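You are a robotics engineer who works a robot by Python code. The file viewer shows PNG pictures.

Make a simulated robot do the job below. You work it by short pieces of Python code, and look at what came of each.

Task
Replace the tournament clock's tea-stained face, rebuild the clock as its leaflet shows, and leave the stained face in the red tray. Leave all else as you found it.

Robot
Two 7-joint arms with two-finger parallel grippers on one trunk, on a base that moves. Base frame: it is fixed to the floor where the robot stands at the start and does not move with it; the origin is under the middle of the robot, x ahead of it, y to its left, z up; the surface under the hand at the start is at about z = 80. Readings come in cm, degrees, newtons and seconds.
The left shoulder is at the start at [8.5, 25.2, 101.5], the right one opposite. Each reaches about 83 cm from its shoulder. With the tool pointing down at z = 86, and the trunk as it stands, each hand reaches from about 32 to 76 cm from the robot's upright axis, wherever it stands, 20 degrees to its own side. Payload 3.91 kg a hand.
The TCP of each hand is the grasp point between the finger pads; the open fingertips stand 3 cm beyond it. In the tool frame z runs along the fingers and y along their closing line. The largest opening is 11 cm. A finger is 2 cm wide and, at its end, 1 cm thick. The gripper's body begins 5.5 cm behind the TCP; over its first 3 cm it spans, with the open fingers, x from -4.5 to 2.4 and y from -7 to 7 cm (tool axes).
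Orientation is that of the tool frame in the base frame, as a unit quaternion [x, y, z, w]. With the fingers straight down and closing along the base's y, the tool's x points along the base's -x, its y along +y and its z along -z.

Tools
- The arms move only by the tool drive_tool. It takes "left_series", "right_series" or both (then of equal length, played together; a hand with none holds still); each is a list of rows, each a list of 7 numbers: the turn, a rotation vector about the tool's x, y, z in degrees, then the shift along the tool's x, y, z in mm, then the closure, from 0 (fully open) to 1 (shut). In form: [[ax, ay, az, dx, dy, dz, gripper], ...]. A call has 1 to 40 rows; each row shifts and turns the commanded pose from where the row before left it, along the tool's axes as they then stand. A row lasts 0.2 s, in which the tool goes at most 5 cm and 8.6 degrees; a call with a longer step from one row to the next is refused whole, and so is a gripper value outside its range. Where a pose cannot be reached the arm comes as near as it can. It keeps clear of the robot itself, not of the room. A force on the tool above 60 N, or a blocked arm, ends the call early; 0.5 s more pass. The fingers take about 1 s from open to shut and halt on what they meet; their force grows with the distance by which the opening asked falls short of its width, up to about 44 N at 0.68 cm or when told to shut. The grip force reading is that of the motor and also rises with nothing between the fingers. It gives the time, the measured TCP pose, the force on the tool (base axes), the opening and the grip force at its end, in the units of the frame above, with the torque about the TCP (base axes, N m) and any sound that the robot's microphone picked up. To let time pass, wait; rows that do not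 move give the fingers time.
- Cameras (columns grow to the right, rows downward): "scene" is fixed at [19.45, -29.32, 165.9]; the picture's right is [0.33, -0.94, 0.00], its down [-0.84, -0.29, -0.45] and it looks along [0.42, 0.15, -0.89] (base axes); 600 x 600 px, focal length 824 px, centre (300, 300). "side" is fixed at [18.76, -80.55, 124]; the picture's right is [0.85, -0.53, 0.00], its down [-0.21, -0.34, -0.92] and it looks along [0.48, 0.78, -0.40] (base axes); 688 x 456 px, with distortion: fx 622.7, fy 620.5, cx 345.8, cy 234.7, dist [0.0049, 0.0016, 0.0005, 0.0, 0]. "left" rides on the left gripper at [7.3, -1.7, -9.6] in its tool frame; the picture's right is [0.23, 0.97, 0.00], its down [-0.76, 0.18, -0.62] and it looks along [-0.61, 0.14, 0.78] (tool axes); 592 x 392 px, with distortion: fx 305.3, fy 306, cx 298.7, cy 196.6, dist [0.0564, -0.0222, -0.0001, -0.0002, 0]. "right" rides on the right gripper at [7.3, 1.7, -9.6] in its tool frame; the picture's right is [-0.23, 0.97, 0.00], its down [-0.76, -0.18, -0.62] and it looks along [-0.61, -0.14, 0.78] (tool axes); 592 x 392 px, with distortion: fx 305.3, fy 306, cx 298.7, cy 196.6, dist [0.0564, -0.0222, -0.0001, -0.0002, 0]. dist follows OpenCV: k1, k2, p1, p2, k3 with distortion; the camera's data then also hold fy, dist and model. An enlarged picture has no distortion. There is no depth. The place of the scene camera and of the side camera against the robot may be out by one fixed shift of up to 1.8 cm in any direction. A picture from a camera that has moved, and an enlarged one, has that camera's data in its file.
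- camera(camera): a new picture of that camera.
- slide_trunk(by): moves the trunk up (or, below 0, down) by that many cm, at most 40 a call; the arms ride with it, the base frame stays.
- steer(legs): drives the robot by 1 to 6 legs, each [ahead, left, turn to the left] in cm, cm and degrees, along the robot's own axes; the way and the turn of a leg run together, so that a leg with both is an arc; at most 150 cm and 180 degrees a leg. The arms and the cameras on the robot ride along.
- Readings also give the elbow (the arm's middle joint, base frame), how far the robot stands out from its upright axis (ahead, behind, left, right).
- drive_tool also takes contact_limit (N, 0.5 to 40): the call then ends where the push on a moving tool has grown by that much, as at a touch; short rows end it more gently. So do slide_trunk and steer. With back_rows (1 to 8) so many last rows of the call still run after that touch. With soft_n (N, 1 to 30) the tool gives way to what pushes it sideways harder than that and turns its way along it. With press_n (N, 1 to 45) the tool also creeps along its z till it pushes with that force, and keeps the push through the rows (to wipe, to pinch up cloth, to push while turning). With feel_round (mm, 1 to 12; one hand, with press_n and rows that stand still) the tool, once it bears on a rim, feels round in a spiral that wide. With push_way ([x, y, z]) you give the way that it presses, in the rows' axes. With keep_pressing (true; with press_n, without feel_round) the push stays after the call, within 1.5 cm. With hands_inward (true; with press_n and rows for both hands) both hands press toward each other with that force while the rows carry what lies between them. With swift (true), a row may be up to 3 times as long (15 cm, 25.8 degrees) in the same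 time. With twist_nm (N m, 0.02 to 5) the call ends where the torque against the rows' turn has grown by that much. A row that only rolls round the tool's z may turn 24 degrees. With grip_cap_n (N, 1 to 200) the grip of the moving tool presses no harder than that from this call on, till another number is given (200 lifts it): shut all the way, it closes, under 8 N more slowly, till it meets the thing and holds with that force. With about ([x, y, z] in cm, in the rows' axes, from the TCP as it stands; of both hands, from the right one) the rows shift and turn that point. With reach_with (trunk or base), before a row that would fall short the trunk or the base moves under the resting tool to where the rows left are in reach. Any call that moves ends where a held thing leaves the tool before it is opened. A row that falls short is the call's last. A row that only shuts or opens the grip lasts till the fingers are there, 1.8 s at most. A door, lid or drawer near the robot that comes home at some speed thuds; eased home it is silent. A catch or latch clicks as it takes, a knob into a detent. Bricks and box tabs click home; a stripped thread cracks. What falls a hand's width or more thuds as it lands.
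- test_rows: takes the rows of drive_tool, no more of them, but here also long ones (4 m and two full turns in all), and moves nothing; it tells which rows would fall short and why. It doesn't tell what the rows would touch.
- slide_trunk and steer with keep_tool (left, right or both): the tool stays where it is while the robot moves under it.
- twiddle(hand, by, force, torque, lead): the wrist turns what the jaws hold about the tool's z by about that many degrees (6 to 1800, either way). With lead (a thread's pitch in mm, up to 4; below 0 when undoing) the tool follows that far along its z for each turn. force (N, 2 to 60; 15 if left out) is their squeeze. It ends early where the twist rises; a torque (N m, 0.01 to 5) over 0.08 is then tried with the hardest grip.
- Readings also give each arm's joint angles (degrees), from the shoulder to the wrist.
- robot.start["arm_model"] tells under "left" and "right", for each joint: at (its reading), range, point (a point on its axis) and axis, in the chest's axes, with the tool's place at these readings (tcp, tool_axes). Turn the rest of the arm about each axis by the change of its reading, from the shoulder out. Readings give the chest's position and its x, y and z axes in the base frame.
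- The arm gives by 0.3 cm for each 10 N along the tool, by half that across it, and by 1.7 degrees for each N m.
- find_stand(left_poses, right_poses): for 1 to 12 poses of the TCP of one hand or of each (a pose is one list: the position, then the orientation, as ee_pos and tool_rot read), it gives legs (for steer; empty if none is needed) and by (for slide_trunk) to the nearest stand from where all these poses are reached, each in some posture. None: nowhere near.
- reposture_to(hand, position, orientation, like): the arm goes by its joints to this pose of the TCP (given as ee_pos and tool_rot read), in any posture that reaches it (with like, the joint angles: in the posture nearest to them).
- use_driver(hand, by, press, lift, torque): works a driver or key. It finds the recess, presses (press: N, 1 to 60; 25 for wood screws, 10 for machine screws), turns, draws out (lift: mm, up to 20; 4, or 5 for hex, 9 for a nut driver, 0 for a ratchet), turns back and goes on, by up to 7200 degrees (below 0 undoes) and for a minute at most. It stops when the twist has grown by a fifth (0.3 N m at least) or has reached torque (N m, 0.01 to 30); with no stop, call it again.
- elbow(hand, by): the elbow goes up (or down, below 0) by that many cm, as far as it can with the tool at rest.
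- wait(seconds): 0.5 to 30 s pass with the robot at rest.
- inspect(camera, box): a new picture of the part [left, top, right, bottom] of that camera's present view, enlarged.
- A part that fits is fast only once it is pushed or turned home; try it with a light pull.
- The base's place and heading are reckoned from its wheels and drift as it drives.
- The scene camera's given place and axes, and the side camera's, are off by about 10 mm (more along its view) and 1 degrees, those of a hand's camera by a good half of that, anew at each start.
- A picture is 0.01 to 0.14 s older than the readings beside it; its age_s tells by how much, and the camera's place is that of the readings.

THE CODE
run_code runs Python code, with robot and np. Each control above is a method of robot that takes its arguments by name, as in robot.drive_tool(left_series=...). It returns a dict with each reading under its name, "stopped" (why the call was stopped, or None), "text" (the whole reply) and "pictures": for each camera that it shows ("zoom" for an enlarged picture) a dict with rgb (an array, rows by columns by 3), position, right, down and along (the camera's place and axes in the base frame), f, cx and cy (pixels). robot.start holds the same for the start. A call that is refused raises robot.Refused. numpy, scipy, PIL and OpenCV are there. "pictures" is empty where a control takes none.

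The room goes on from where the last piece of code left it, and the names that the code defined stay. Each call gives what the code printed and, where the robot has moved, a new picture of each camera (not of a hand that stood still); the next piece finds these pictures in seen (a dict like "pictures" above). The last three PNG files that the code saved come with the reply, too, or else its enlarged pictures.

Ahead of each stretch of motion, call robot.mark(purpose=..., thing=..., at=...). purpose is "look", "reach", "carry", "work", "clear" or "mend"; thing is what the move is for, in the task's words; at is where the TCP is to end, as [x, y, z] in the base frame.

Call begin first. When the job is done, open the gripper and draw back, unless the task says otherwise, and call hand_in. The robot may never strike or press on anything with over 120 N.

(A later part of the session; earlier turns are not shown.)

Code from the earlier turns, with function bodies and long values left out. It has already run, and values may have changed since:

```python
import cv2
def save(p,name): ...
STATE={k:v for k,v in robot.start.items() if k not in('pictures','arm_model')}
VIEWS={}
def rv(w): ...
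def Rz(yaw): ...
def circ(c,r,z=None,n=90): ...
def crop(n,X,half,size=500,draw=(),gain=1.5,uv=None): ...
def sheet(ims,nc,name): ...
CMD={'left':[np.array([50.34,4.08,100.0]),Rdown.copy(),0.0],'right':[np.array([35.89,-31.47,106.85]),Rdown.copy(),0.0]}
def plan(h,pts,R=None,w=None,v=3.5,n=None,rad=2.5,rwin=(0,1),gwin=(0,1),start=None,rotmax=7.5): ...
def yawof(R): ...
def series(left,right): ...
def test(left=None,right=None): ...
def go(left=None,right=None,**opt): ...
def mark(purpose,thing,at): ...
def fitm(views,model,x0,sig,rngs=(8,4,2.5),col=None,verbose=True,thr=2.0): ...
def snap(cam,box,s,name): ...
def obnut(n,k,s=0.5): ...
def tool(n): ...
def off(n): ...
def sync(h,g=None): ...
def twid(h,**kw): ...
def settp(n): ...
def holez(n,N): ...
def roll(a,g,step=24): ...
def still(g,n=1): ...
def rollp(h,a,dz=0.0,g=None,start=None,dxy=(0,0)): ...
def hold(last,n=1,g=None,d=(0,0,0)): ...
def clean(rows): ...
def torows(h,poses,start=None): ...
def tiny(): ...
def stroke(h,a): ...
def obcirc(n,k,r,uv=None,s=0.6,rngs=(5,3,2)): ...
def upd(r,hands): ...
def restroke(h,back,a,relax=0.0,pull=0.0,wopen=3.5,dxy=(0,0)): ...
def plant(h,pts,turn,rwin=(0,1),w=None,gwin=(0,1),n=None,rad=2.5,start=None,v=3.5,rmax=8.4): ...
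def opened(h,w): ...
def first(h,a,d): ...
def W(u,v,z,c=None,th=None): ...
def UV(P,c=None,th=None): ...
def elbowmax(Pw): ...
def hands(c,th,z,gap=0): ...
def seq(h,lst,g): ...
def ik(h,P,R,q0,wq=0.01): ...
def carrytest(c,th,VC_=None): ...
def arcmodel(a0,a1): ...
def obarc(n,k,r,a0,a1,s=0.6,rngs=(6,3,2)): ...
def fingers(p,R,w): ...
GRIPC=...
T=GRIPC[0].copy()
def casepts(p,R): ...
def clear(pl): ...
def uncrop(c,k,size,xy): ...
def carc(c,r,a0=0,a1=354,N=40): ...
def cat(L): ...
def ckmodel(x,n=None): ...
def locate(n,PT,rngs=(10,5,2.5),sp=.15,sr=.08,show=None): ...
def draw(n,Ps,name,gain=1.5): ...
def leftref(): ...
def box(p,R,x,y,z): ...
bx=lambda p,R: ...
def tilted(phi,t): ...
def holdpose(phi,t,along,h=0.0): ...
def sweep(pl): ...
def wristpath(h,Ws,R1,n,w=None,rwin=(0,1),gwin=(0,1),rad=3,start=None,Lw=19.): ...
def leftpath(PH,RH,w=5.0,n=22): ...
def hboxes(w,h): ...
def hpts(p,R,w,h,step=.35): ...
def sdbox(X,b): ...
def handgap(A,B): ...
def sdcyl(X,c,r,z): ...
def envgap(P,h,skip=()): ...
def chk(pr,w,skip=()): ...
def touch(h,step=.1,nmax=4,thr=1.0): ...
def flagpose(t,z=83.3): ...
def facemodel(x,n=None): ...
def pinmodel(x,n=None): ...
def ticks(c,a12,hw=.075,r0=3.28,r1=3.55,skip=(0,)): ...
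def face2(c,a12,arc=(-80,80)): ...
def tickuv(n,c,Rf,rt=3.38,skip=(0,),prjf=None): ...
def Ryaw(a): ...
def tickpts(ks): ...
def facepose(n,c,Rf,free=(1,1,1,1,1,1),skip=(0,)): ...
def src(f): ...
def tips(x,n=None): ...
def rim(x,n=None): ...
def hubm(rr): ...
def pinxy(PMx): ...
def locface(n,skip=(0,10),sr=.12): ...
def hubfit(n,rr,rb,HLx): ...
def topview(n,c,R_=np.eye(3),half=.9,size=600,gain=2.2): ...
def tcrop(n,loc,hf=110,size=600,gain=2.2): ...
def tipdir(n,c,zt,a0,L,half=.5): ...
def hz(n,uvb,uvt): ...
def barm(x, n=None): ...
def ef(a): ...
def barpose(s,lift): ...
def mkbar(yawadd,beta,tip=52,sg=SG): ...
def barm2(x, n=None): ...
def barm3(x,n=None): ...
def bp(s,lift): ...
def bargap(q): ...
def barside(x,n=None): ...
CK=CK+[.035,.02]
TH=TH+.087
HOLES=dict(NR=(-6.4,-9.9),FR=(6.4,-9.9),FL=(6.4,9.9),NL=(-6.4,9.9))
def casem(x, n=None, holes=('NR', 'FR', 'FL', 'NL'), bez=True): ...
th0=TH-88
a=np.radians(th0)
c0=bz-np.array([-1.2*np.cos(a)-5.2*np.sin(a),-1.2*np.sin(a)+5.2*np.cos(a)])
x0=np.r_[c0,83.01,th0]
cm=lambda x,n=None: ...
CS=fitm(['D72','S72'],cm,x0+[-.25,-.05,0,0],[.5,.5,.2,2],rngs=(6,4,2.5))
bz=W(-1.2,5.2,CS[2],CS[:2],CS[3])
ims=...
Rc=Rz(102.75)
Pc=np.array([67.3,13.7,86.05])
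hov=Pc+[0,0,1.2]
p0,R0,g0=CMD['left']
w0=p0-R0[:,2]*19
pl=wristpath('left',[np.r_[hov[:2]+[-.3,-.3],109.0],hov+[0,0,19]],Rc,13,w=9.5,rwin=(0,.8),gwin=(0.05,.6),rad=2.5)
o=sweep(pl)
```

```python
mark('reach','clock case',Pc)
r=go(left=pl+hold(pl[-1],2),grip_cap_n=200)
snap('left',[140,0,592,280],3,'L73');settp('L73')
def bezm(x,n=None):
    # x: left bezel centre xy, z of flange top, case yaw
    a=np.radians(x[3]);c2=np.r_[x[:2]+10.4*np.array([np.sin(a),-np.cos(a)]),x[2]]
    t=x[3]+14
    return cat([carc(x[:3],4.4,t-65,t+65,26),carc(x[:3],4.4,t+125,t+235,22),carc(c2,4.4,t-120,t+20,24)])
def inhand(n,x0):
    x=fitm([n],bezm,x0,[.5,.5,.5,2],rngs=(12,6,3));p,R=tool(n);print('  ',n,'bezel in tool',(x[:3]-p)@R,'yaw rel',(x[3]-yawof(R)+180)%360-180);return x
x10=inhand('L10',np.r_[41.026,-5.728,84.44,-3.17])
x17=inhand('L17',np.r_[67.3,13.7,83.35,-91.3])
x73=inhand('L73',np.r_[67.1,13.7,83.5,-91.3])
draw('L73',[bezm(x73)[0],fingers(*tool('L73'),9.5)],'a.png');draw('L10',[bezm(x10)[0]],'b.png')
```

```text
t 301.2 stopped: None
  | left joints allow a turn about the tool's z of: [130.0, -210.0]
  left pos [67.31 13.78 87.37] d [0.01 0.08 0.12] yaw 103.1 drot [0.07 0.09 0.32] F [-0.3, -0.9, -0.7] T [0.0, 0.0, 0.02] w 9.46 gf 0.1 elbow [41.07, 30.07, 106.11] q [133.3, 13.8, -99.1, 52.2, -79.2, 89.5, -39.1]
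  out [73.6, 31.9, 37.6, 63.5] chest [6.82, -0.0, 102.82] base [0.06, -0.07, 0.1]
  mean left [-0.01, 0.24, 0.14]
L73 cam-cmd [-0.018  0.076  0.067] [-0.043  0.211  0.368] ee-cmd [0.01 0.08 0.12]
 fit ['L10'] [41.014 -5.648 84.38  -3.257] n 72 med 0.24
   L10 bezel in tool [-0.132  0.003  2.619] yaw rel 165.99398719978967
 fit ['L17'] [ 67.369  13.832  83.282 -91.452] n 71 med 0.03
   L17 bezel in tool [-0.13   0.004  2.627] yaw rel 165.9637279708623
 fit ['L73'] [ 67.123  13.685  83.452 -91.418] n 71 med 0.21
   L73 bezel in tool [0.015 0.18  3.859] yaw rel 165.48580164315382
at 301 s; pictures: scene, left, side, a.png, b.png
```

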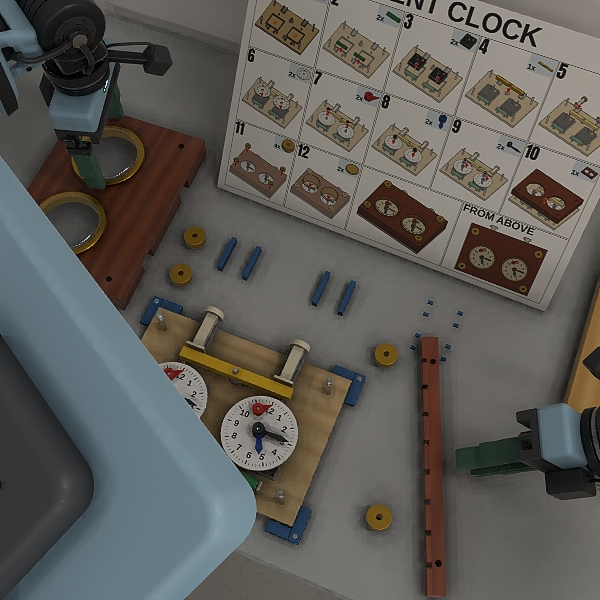

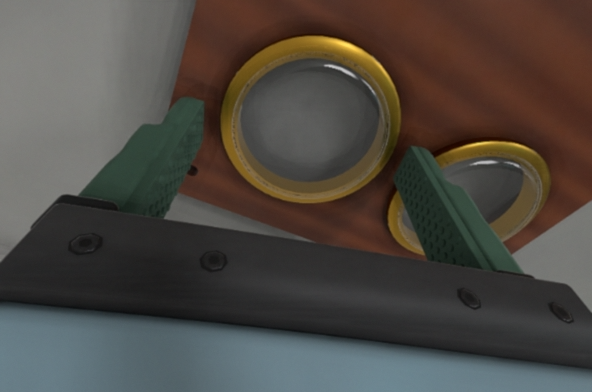

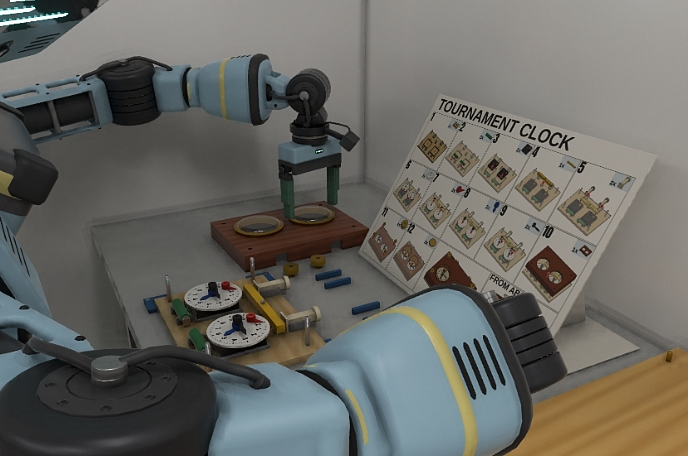

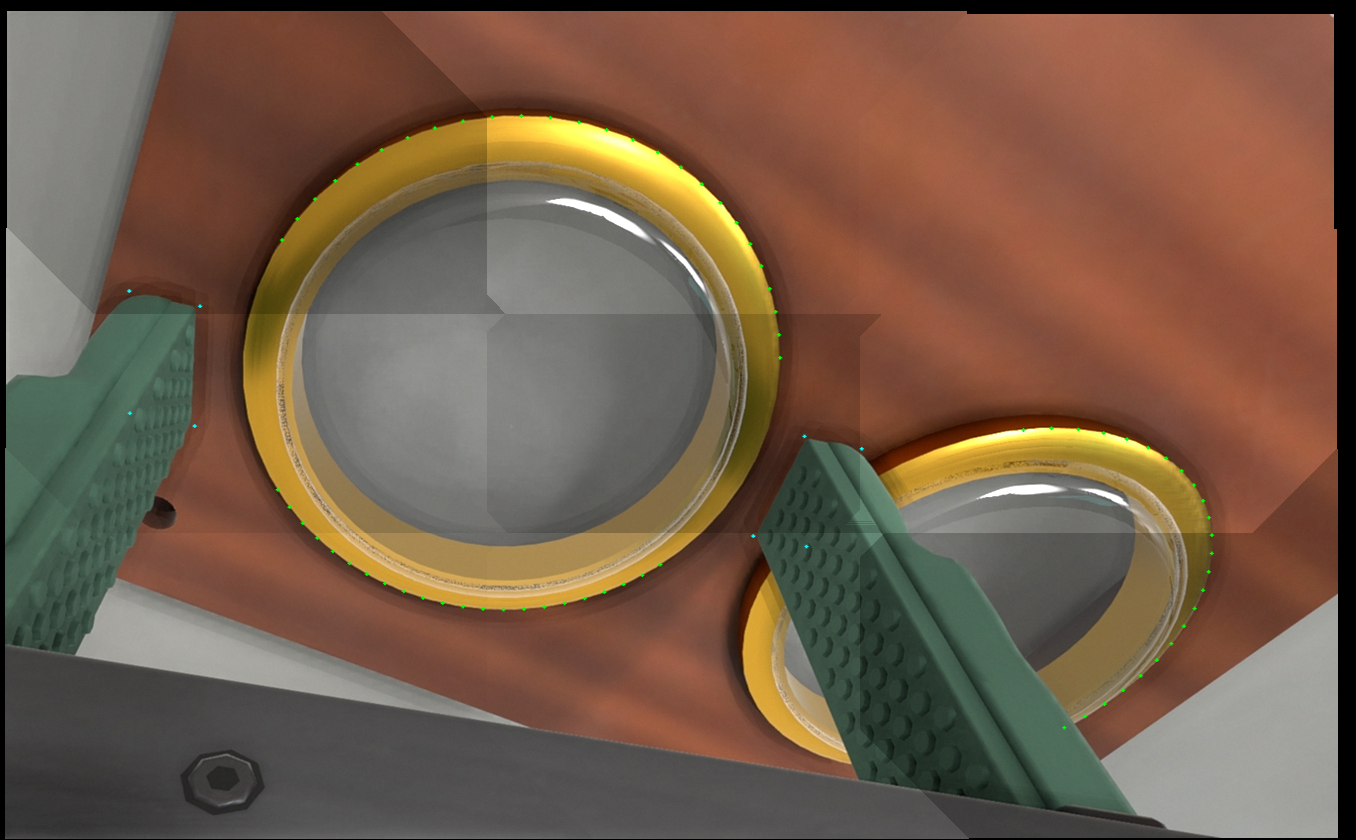

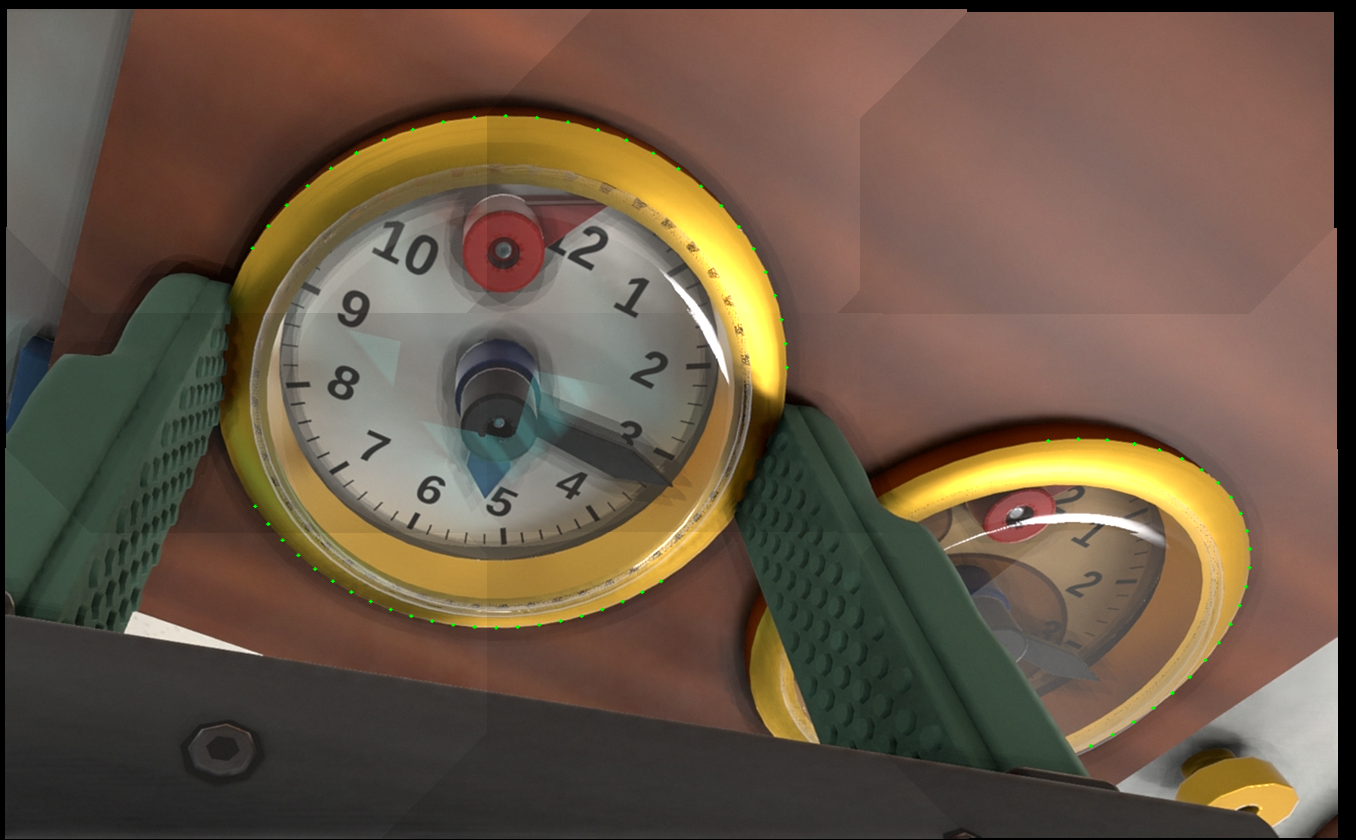

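```python
p,R=tool('L73');rel=(x73[:3]-p)@R;want=np.array([-.13,.003,2.62])
d=R@(rel-want);print(d)
p0,R0,g0=CMD['left'];R1=rv([0,0,-.5])@R0
pl=plan('left',[p0+[d[0],d[1],-.35],p0+d],R=R1,rwin=(0,.4),n=6,rad=.25)
r=go(left=pl+hold(pl[-1],3),contact_limit=5)
snap('left',[140,0,592,280],3,'L74');settp('L74')
x74=inhand('L74',x73)
draw('L74',[bezm(x74)[0],fingers(*tool('L74'),9.46)],'a.png')
```

```text
[-0.143 -0.181 -1.238]
t 303.2 stopped: None
  | left joints allow a turn about the tool's z of: [130.0, -210.0]
  left pos [67.11 13.61 86.15] d [-0.05  0.09  0.14] yaw 102.6 drot [-0.09  0.07  0.34] F [0.5, 0.0, -0.3] T [-0.03, -0.03, 0.02] w 9.46 gf 0.2 elbow [41.24, 30.44, 105.67] q [132.3, 14.0, -99.3, 53.3, -79.7, 88.4, -38.9]
  out [73.4, 31.9, 37.8, 63.5] chest [6.81, -0.0, 102.82] base [0.06, -0.07, 0.1]
  mean left [0.17, -0.44, -0.13]
L74 cam-cmd [0.05  0.05  0.059] [-0.032  0.077  0.336] ee-cmd [-0.047  0.091  0.138]
 fit ['L74'] [ 67.121  13.686  83.396 -91.394] n 70 med 0.21
   L74 bezel in tool [-0.123 -0.019  2.685] yaw rel 166.0177957669991
at 303 s; pictures: scene, left, side, a.png
```

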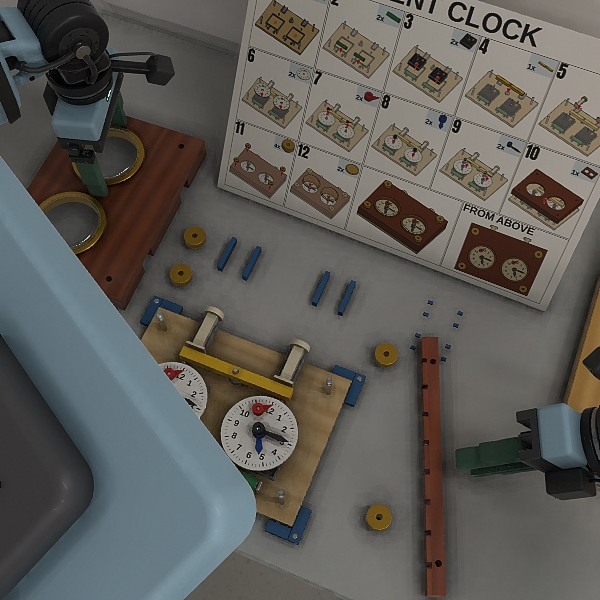

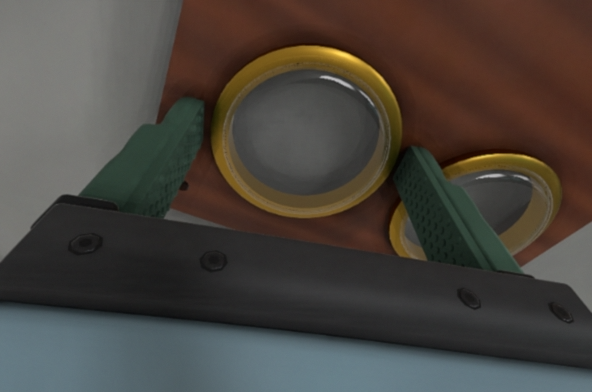

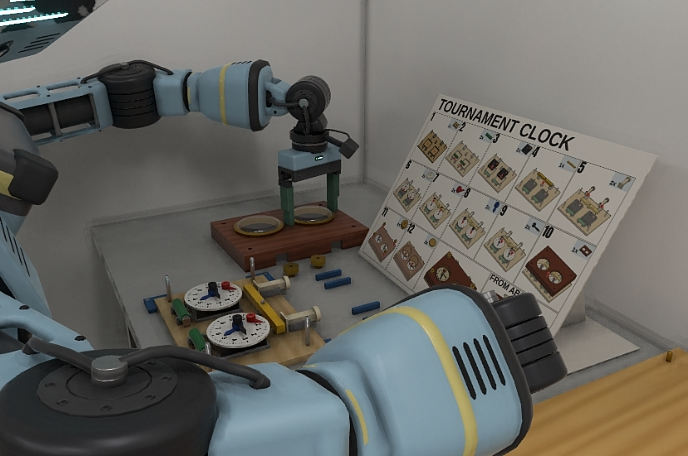

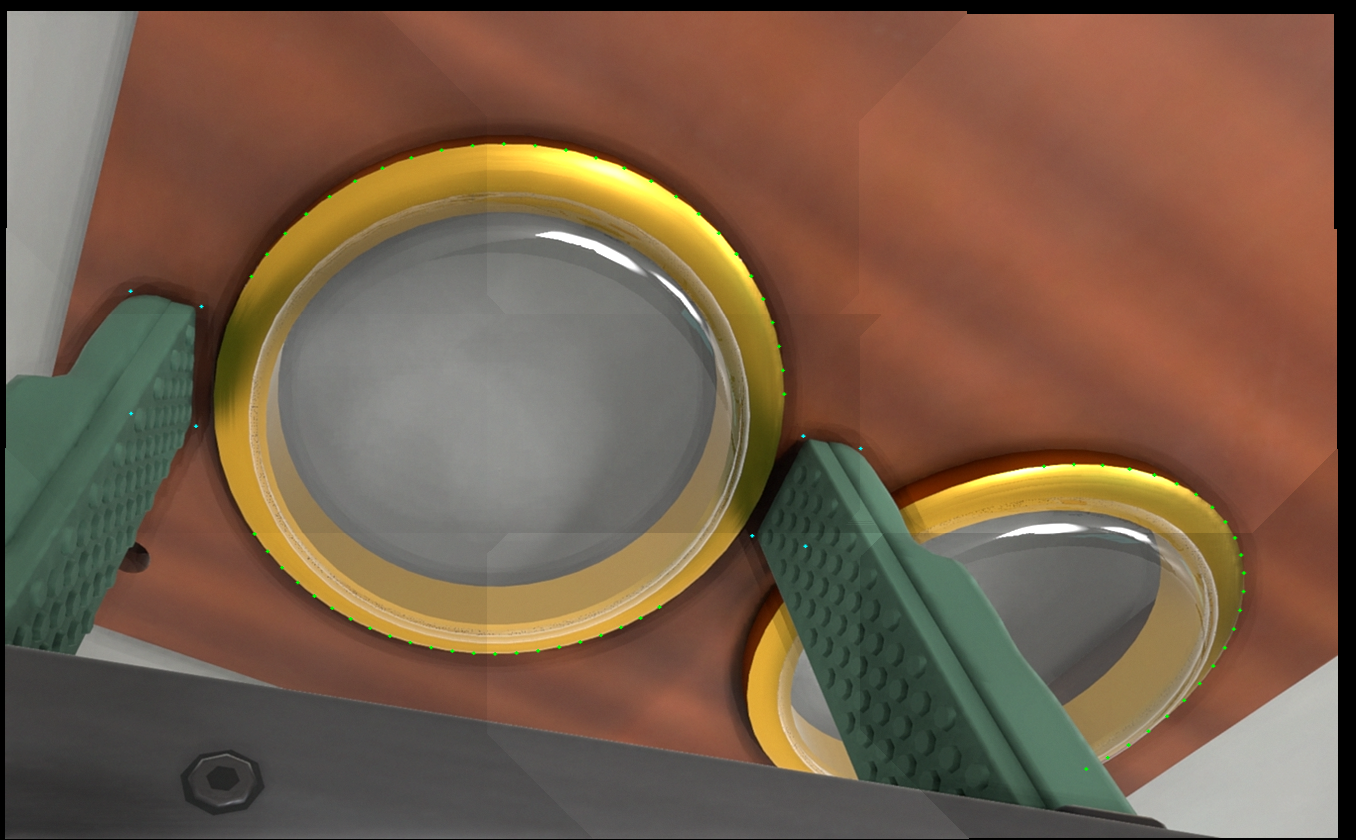

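```python
b=list(CMD['left'])
r=go(left=hold(b,1,d=(0,0,-.06))+hold(b,3,g=1.0,d=(0,0,-.06)),grip_cap_n=40)
snap('left',[140,0,592,280],3,'L75');settp('L75');x75=inhand('L75',x74)
mark('carry','clock case',GRIPC[0])
b=list(CMD['left'])
r=go(left=hold(b,1,d=(0,0,.15))+hold(b,1,d=(0,0,.4))+hold(b,3,d=(0,0,.6)))
snap('left',[140,0,592,280],3,'L76');settp('L76');x76=inhand('L76',x75+[0,0,.5,0])
p0,R0,_=CMD['left']
seatC=GRIPC[0]+[.035,-.02,0];yawC=yawof(GRIPC[1])+.087
hov=seatC+[0,0,4.6];turn=(yawC-yawof(R0))%360;print(turn)
pl=plant('left',[np.r_[p0[:2],94.5],[65,12.2,94.5],[53.5,-.5,94.5],np.r_[hov[:2],94.5],hov],turn,rwin=(.33,.8),n=30,rad=[1.5,1.5,7,2])
print(clear(pl))
for q in pl:
    Q,zb=casepts(q[0],q[1]);print(np.round(q[0],1),round(yawof(q[1])),'bottom %.1f'%zb,'ymin %.1f xmin %.1f'%(Q[:,1].min(),Q[:,0].min()))
t=robot.test_rows(**series(pl,None));print(t['text'])
```

```text
t 304.3 stopped: None
  | left joints allow a turn about the tool's z of: [130.0, -210.0]
  left pos [67.14 13.49 85.97] d [-0.02 -0.03  0.02] yaw 102.6 drot [-0.   -0.    0.34] F [0.7, -0.3, 0.7] T [-0.04, 0.04, 0.02] w 8.45 gf 43.6 elbow [41.34, 30.37, 105.38] q [132.2, 14.0, -99.3, 53.2, -79.8, 88.3, -38.9]
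  out [73.1, 31.9, 37.8, 63.5] chest [6.81, -0.0, 102.82] base [0.06, -0.07, 0.1]
  mean left [0.31, -0.1, 0.22]
L75 cam-cmd [-0.053  0.03  -0.016] [-0.031  0.162  0.333] ee-cmd [-0.017 -0.029  0.018]
 fit ['L75'] [ 67.111  13.627  83.373 -91.405] n 71 med 0.21
   L75 bezel in tool [-0.127  0.006  2.588] yaw rel 166.00813239615053
t 305.4 stopped: None
  | left joints allow a turn about the tool's z of: [130.0, -210.0]
  left pos [67.1  13.57 86.41] d [-0.06  0.05 -0.14] yaw 102.6 drot [ 0.09 -0.07  0.34] F [0.0, -0.4, -3.8] T [0.04, -0.13, -0.01] w 8.45 gf 43.6 elbow [41.15, 30.23, 105.4] q [132.6, 14.2, -99.2, 53.7, -79.8, 88.5, -38.6]
  out [73.1, 31.9, 37.9, 63.5] chest [6.83, -0.0, 102.82] base [0.06, -0.07, 0.1]
  mean left [-0.25, -0.14, -3.23]
L76 cam-cmd [ 0.029  0.059 -0.191] [ 0.01  -0.188  0.297] ee-cmd [-0.057  0.051 -0.142]
 fit ['L76'] [ 67.102  13.676  83.876 -91.411] n 72 med 0.25
   L76 bezel in tool [-0.133  0.003  2.605] yaw rel 166.02017847118435
88.70670368256481
leaflet 2.2 elbow 30.9
True
[67.2 13.5 86.7] 102 bottom 80.6 ymin 3.4 xmin 49.9
[67.2 13.5 87.1] 102 bottom 81.0 ymin 3.4 xmin 49.9
[67.2 13.5 87.7] 102 bottom 81.6 ymin 3.4 xmin 49.9
[67.2 13.5 88.6] 102 bottom 82.5 ymin 3.4 xmin 49.9
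[67.2 13.5 89.7] 102 bottom 83.6 ymin 3.4 xmin 49.9
[67.2 13.5 91. ] 102 bottom 84.9 ymin 3.4 xmin 49.9
[67.2 13.5 92.4] 102 bottom 86.3 ymin 3.4 xmin 49.9
[67.  13.4 93.9] 102 bottom 87.8 ymin 3.3 xmin 49.7
[65.7 12.6 94.5] 102 bottom 88.4 ymin 2.5 xmin 48.4
[64.3 11.4 94.5] 102 bottom 88.4 ymin 1.3 xmin 47.0
[63.  10.  94.5] 106 bottom 88.4 ymin -0.4 xmin 45.8
[61.7  8.5 94.5] 112 bottom 88.4 ymin -3.8 xmin 43.8
[60.3  7.  94.5] 119 bottom 88.4 ymin -7.1 xmin 42.0
[58.9  5.4 94.5] 126 bottom 88.4 ymin -10.1 xmin 40.5
[57.4  3.9 94.5] 133 bottom 88.4 ymin -13.0 xmin 39.1
[55.9  2.4 94.5] 140 bottom 88.4 ymin -15.6 xmin 38.0
[54.3  1.1 94.5] 147 bottom 88.4 ymin -17.7 xmin 37.0
[52.7 -0.2 94.5] 153 bottom 88.4 ymin -19.5 xmin 36.2
[51.  -1.2 94.5] 160 bottom 88.4 ymin -20.9 xmin 35.6
[49.3 -2.2 94.5] 167 bottom 88.4 ymin -21.8 xmin 35.3
[47.6 -3.  94.5] 174 bottom 88.4 ymin -22.3 xmin 35.1
[46.1 -3.6 94.5] -179 bottom 88.4 ymin -22.4 xmin 35.3
[44.6 -4.2 94.5] -172 bottom 88.4 ymin -22.2 xmin 35.6
[43.3 -4.8 94.5] -169 bottom 88.4 ymin -22.3 xmin 35.3
[42.1 -5.3 94.3] -169 bottom 88.2 ymin -22.8 xmin 34.1
[41.4 -5.6 93.7] -169 bottom 87.6 ymin -23.1 xmin 33.4
[41.2 -5.7 92.8] -169 bottom 86.7 ymin -23.2 xmin 33.2
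[41.2 -5.7 92.2] -169 bottom 86.1 ymin -23.2 xmin 33.2
[41.2 -5.7 91.8] -169 bottom 85.7 ymin -23.2 xmin 33.2
[41.2 -5.7 91.6] -169 bottom 85.5 ymin -23.2 xmin 33.2
every row is in reach
at 305 s; pictures: scene, left, side, 1190_zoom.png, 1191_zoom.png, 1192_zoom.png
```

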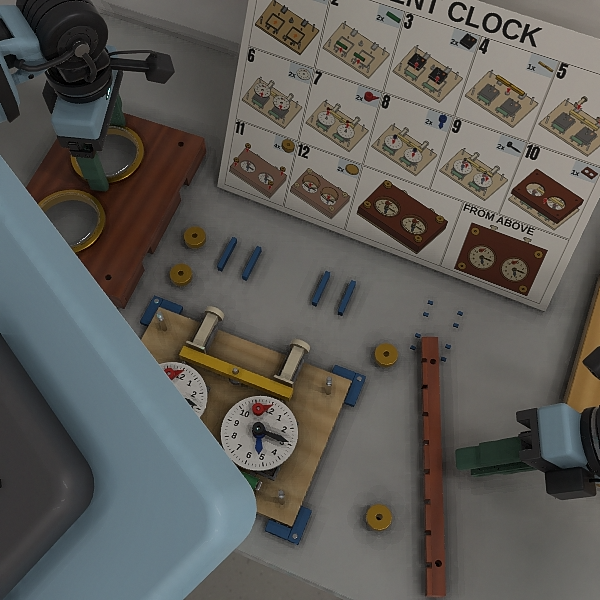

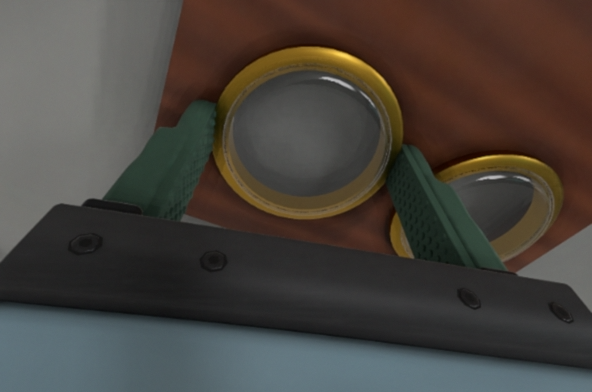

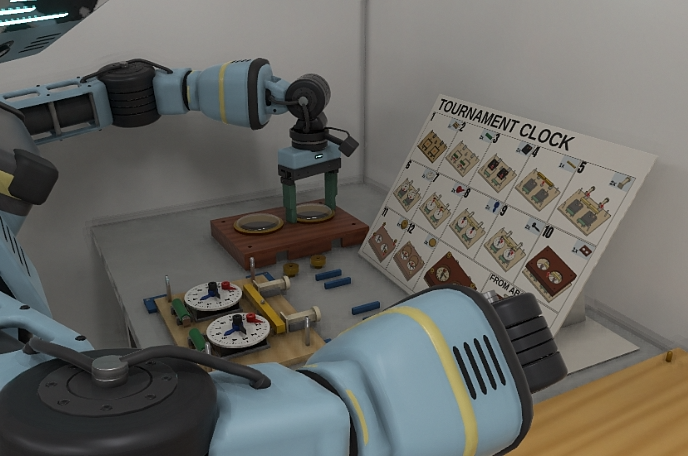

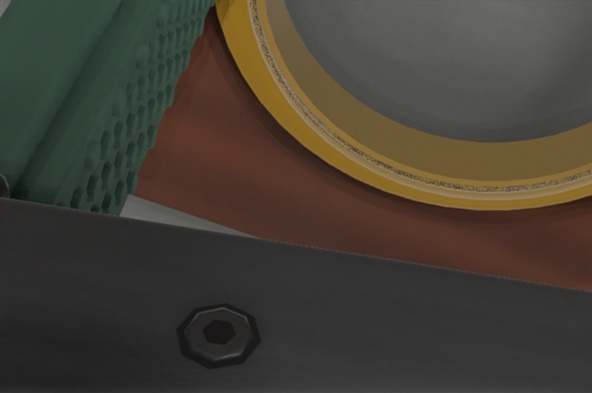

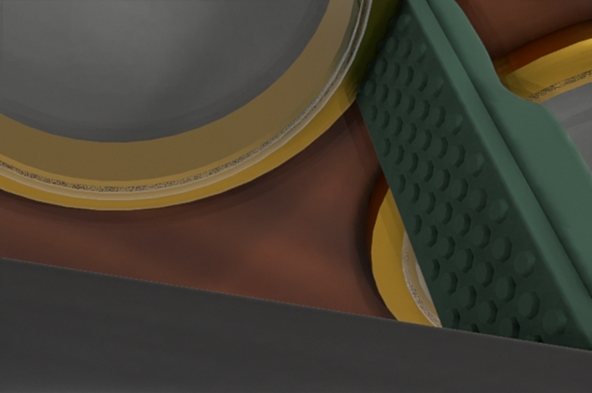

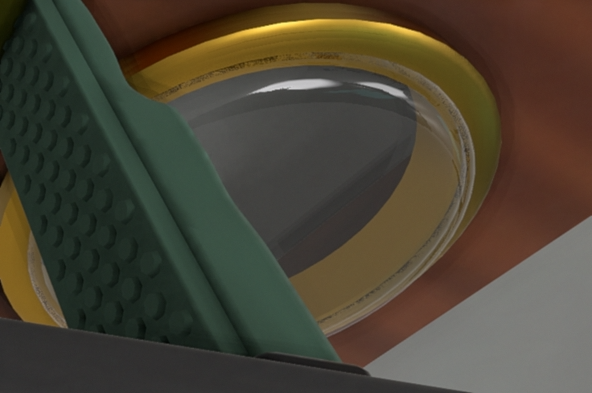

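```python
r=go(left=pl+hold(pl[-1],2))
snap('left',[140,0,592,280],3,'L77');settp('L77')
p,R=tool('L77');x77=inhand('L77',np.r_[p+R@[-.133,.003,2.605],yawof(R)+166.02-360])
snap('side',[130,230,340,400],6,'D77');snap('scene',[120,280,380,560],5,'S77')
a=np.radians(x77[3]);c0=x77[:2]-np.array([-1.2*np.cos(a)-5.2*np.sin(a),-1.2*np.sin(a)+5.2*np.cos(a)])
x0=np.r_[c0,x77[2]-.45,x77[3]];print(x0,CK,TH)
sheet([crop(n,W(*HOLES[k],x0[2],x0[:2],x0[3]),70,400,draw=[casem(x0)[0]],gain=1.6) for n in('D77','S77') for k in HOLES],4,'a.png')
draw('D77',[casem(x0)[0]],'b.png')
```

```text
t 311.9 stopped: None
  | left joints allow a turn about the tool's z of: [280.0, -80.0]
  left pos [41.2  -5.67 91.55] d [ 0.04  0.01 -0.08] yaw -169.1 drot [ 0.22  0.14 -0.05] F [0.6, 0.2, -2.6] T [0.16, 0.04, -0.02] w 8.45 gf 43.8 elbow [38.33, 24.61, 116.46] q [151.9, 3.8, -101.9, 99.7, -64.3, 77.0, 101.1]
  out [57.3, 31.9, 31.6, 63.5] chest [6.83, -0.0, 102.81] base [0.06, -0.07, 0.1]
  mean left [-0.31, -0.41, -3.07]
L77 cam-cmd [ 0.118 -0.046 -0.252] [ 0.14  -0.041  0.097] ee-cmd [ 0.04   0.009 -0.08 ]
 fit ['L77'] [  41.049   -5.707   88.934 -363.026] n 72 med 0.38
   L77 bezel in tool [-0.135  0.016  2.656] yaw rel 165.9937221122873
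[  41.972  -10.963   88.484 -363.026] [ 41.972 -10.966] -3.0832021313289046
at 312 s; pictures: scene, left, side, a.png, b.png
```

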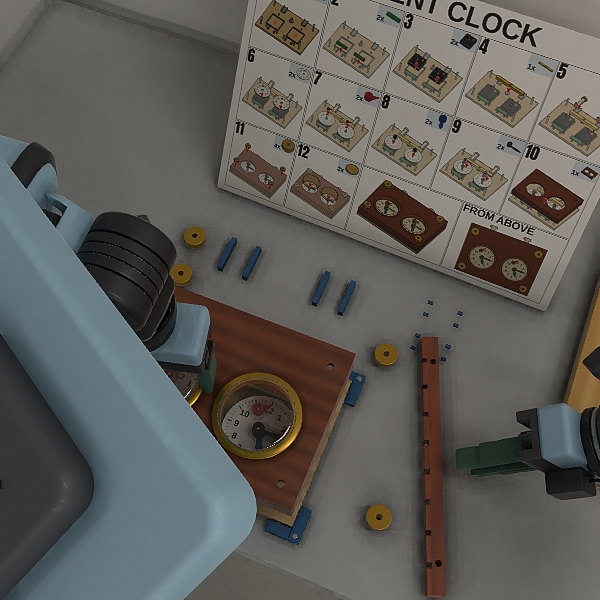

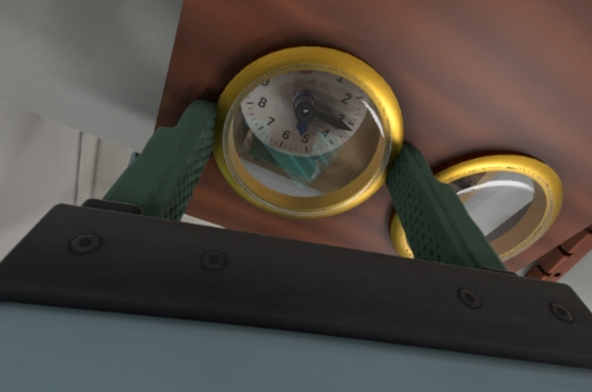

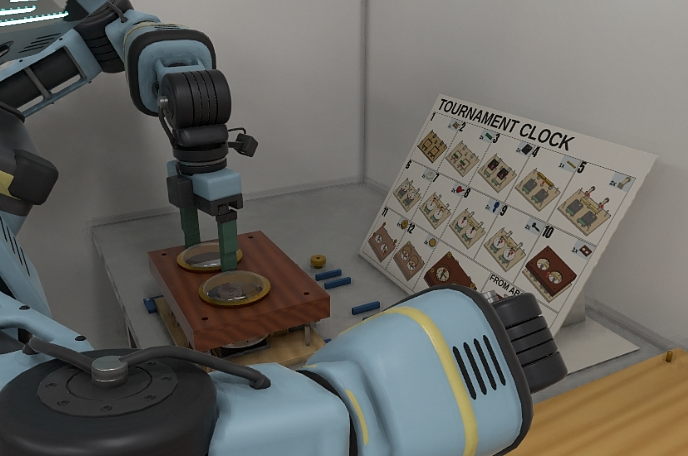

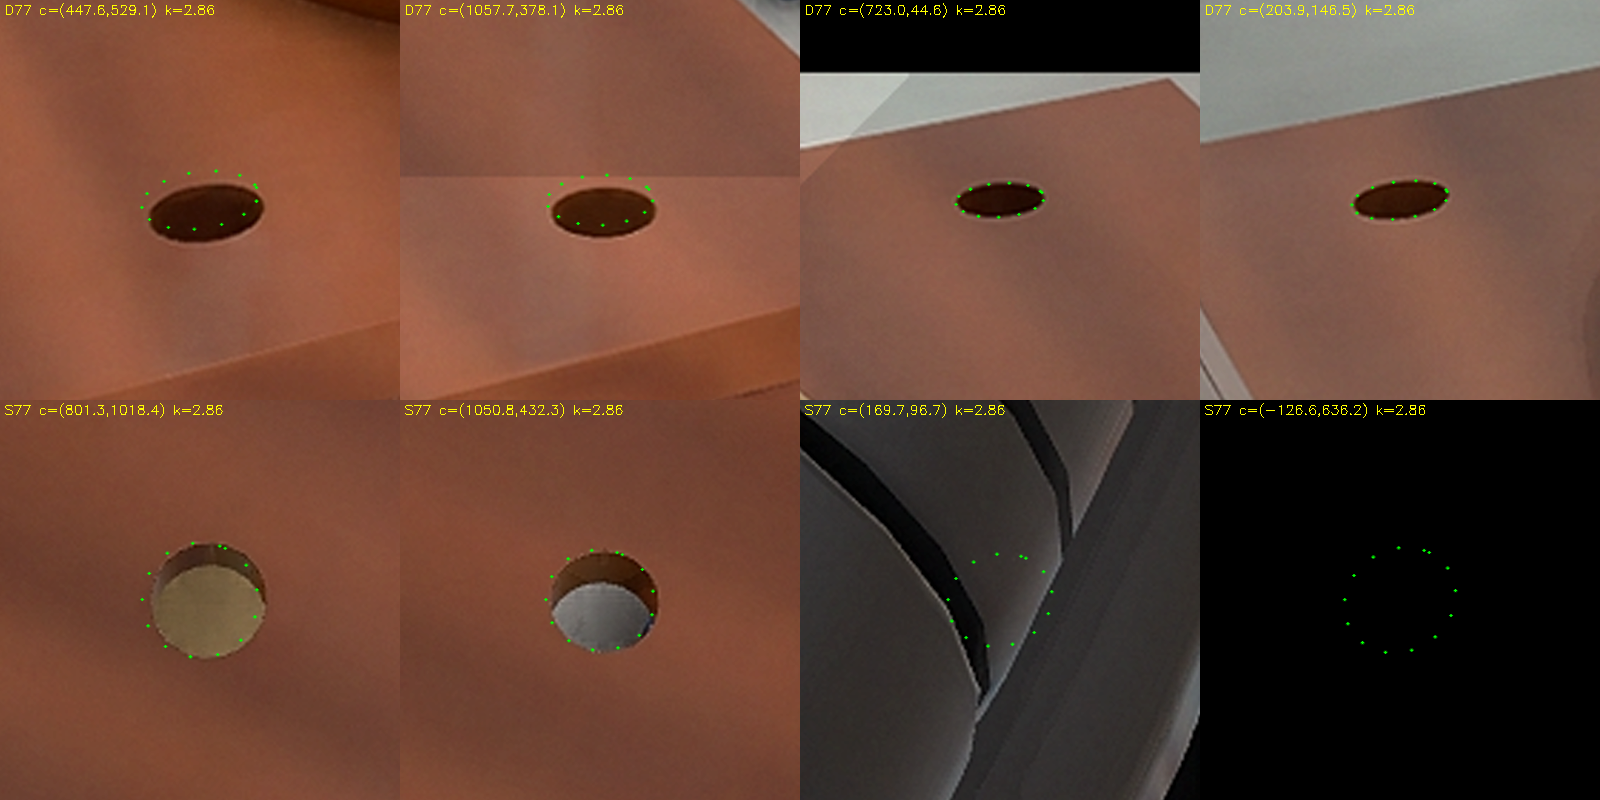

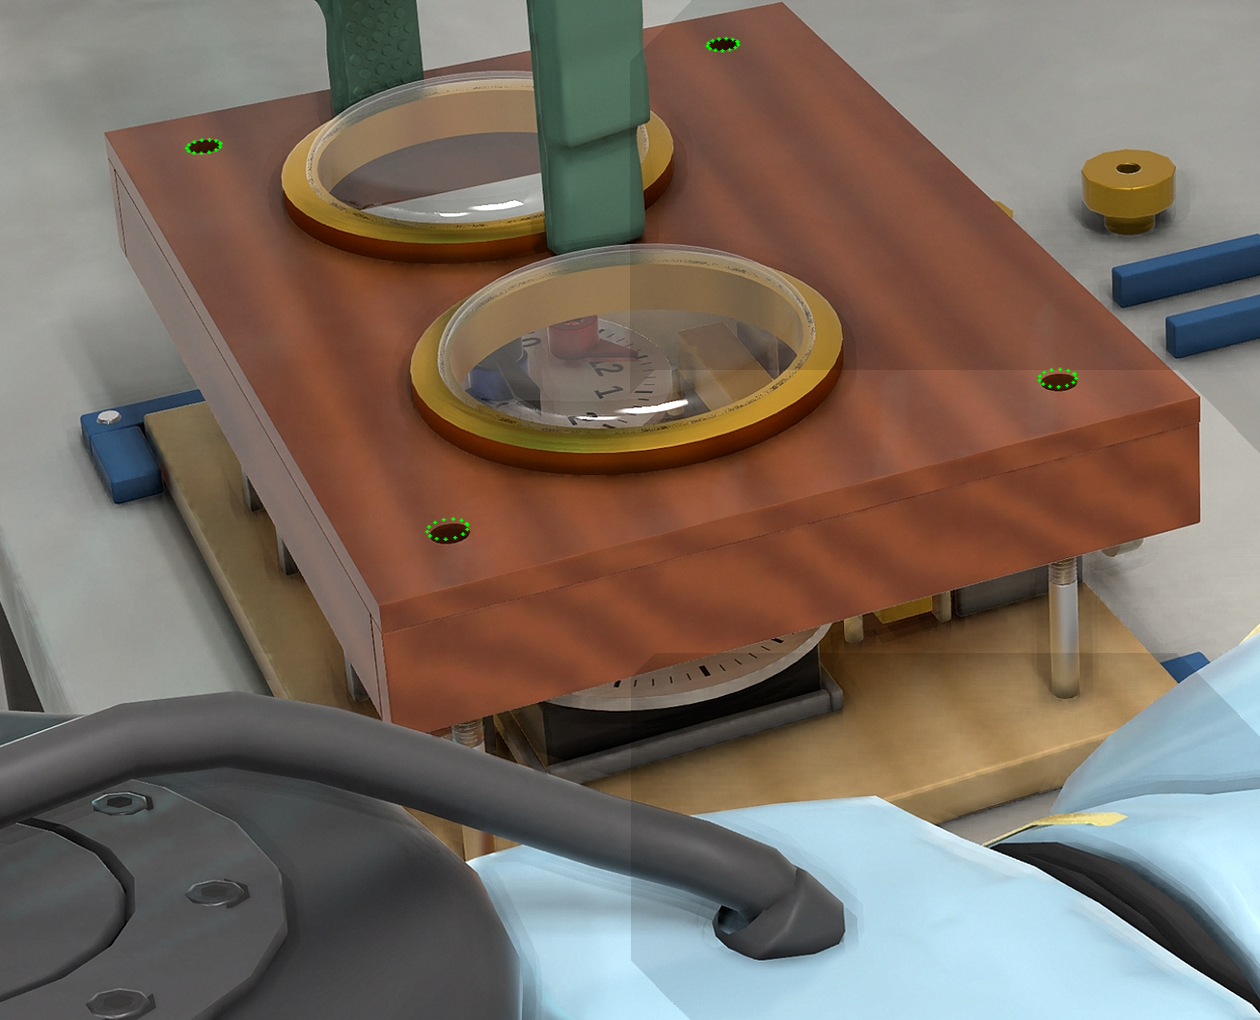

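```python
def casem2(x,n=None):
    hs=('NR','FR') if n and n[0]=='S' else tuple(HOLES)
    return cat([carc(W(*HOLES[k],x[2]+x[4]*HOLES[k][1]/9.9+x[5]*HOLES[k][0]/6.4,x[:2],x[3]),.38,N=14) for k in hs])
x0[3]+=360
xc=fitm(['D77','S77'],casem2,np.r_[x0,.04,0],[.3,.3,.2,1,.2,.2],rngs=(5,3,2));print('off',xc[:2]-CK,xc[3]-TH)
p0,R0,g0=CMD['left'];d=np.r_[CK-xc[:2],86.05-xc[2]]
pl=plan('left',[p0+d],R=rv([0,0,(TH-xc[3])])@R0,n=7)
r=go(left=pl+hold(pl[-1],2),contact_limit=4)
snap('side',[130,230,340,400],6,'D78');snap('scene',[120,280,380,560],5,'S78')
xc=fitm(['D78','S78'],casem2,np.r_[CK,86.05,TH,xc[4:]],[.3,.3,.2,1,.2,.2],rngs=(6,3,2));print('off',xc[:2]-CK,xc[3]-TH)
sheet([crop(n,W(*HOLES[k],xc[2],xc[:2],xc[3]),50,400,draw=[casem2(xc)[0]],gain=1.6) for n in('D78','S78') for k in HOLES],4,'a.png')
```

```text
fit ['D77', 'S77'] [ 41.985 -10.997  88.445  -2.932   0.052  -0.005] n 84 med 0.17
off [ 0.014 -0.031] 0.151435122239588
t 313.9 stopped: None
  | left joints allow a turn about the tool's z of: [280.0, -80.0]
  left pos [41.21 -5.56 89.2 ] d [ 0.06  0.09 -0.04] yaw -169.1 drot [0.22 0.14 0.1 ] F [0.8, -0.7, -2.9] T [0.16, 0.05, -0.01] w 8.45 gf 43.6 elbow [39.28, 24.34, 115.13] q [150.0, 3.5, -103.7, 100.7, -66.6, 74.8, 102.0]
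  out [57.4, 31.9, 31.5, 63.5] chest [6.83, -0.01, 102.81] base [0.06, -0.07, 0.1]
  mean left [0.01, -0.17, -2.74]
 fit ['D78', 'S78'] [ 42.033 -10.937  86.116  -2.941   0.053  -0.006] n 83 med 0.03
off [0.061 0.029] 0.1419011264780745
at 314 s; pictures: scene, left, side, a.png
```

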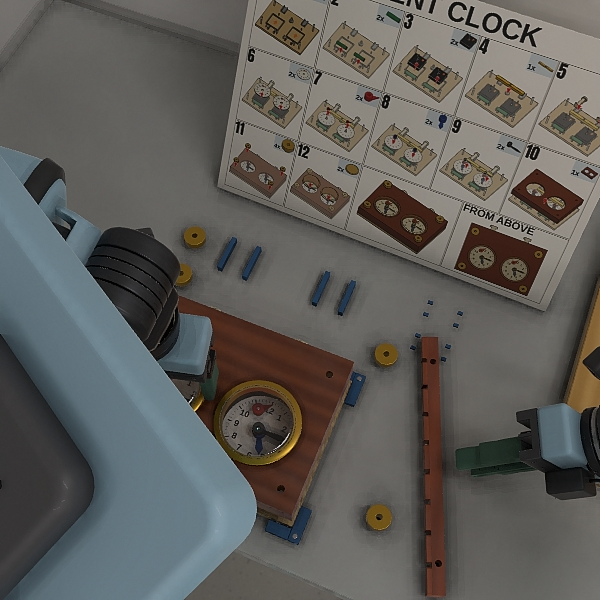

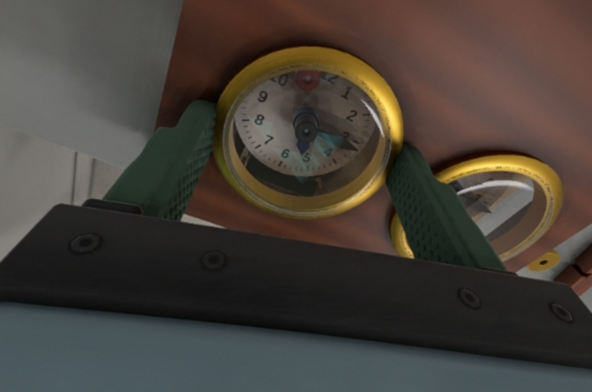

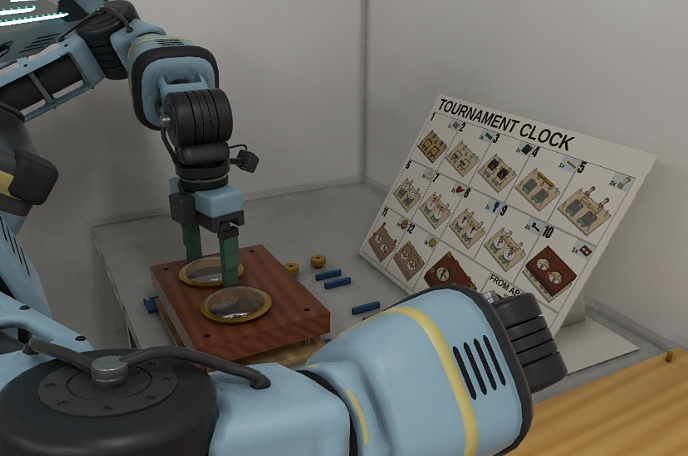

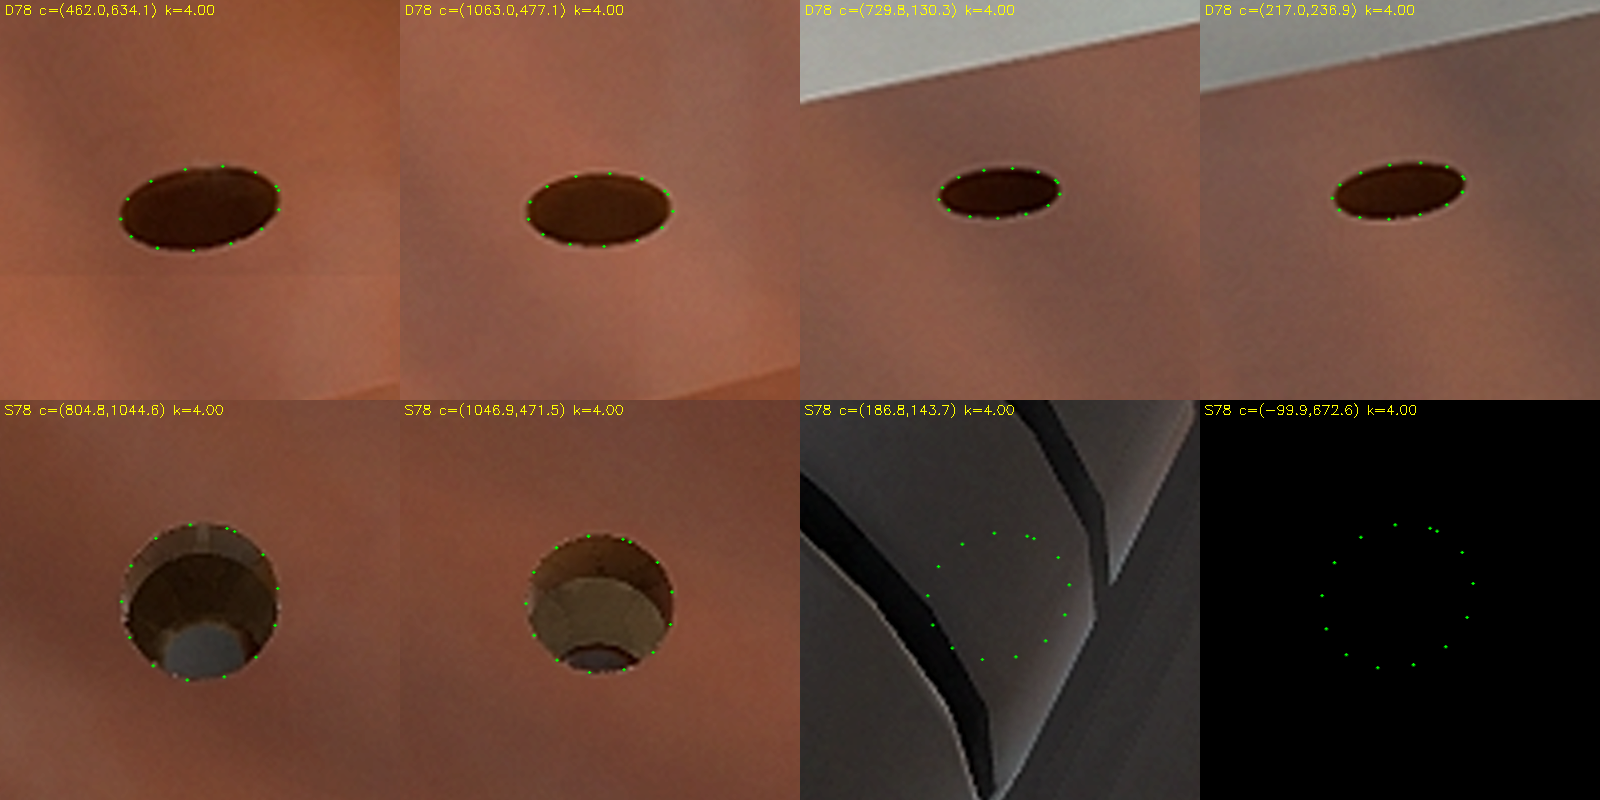

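```python
p0,R0,g0=CMD['left'];d=np.r_[(CK-xc[:2])*[.8,1],0]
pl=plan('left',[p0+d+[0,0,-.2],p0+d+[0,0,83.94-xc[2]-.05]],R=rv([0,0,(TH-xc[3])])@R0,rwin=(0,.15),n=12,rad=.15)
r=go(left=pl+hold(pl[-1],3),contact_limit=6)
snap('side',[130,230,340,400],6,'D79');snap('scene',[120,280,380,560],5,'S79')
def bz2(x,n=None):
    return cat([carc(W(-1.2,-5.2,x[2]+x[4]*-.52,x[:2],x[3]),4.4,150,340,30) if n[0]=='D' else carc(W(-1.2,-5.2,x[2]+x[4]*-.52,x[:2],x[3]),4.4,-100,60,30)]+([carc(W(-1.2,5.2,x[2]+x[4]*.52,x[:2],x[3]),4.4,150,240,16)] if n[0]=='D' else []))
xb=fitm(['D79','S79'],bz2,np.r_[CK,84.44,TH,0],[.3,.3,.3,1,.2],rngs=(6,3,2))
draw('D79',[casem2(np.r_[CK,83.94,TH,0,0])[0],bz2(xb,'D')[0]],'a.png')
```

```text
t 317.1 stopped: None
  | left joints allow a turn about the tool's z of: [280.0, -80.0]
  left pos [41.23 -5.58 87.04] d [0.13 0.1  0.03] yaw -169.0 drot [-0.11 -0.01  0.36] F [-0.7, 0.4, -3.1] T [0.05, 0.0, -0.02] w 8.45 gf 44.2 elbow [39.4, 24.41, 114.08] q [148.2, 3.1, -105.4, 101.6, -68.9, 72.6, 103.1]
  out [57.3, 31.9, 31.6, 63.5] chest [6.83, -0.0, 102.81] base [0.06, -0.07, 0.1]
  mean left [-0.36, -0.12, -2.67]
 fit ['D79', 'S79'] [ 41.959 -10.965  84.454  -3.015   0.009] n 76 med 0.03
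at 317 s; pictures: scene, left, side, a.png
```

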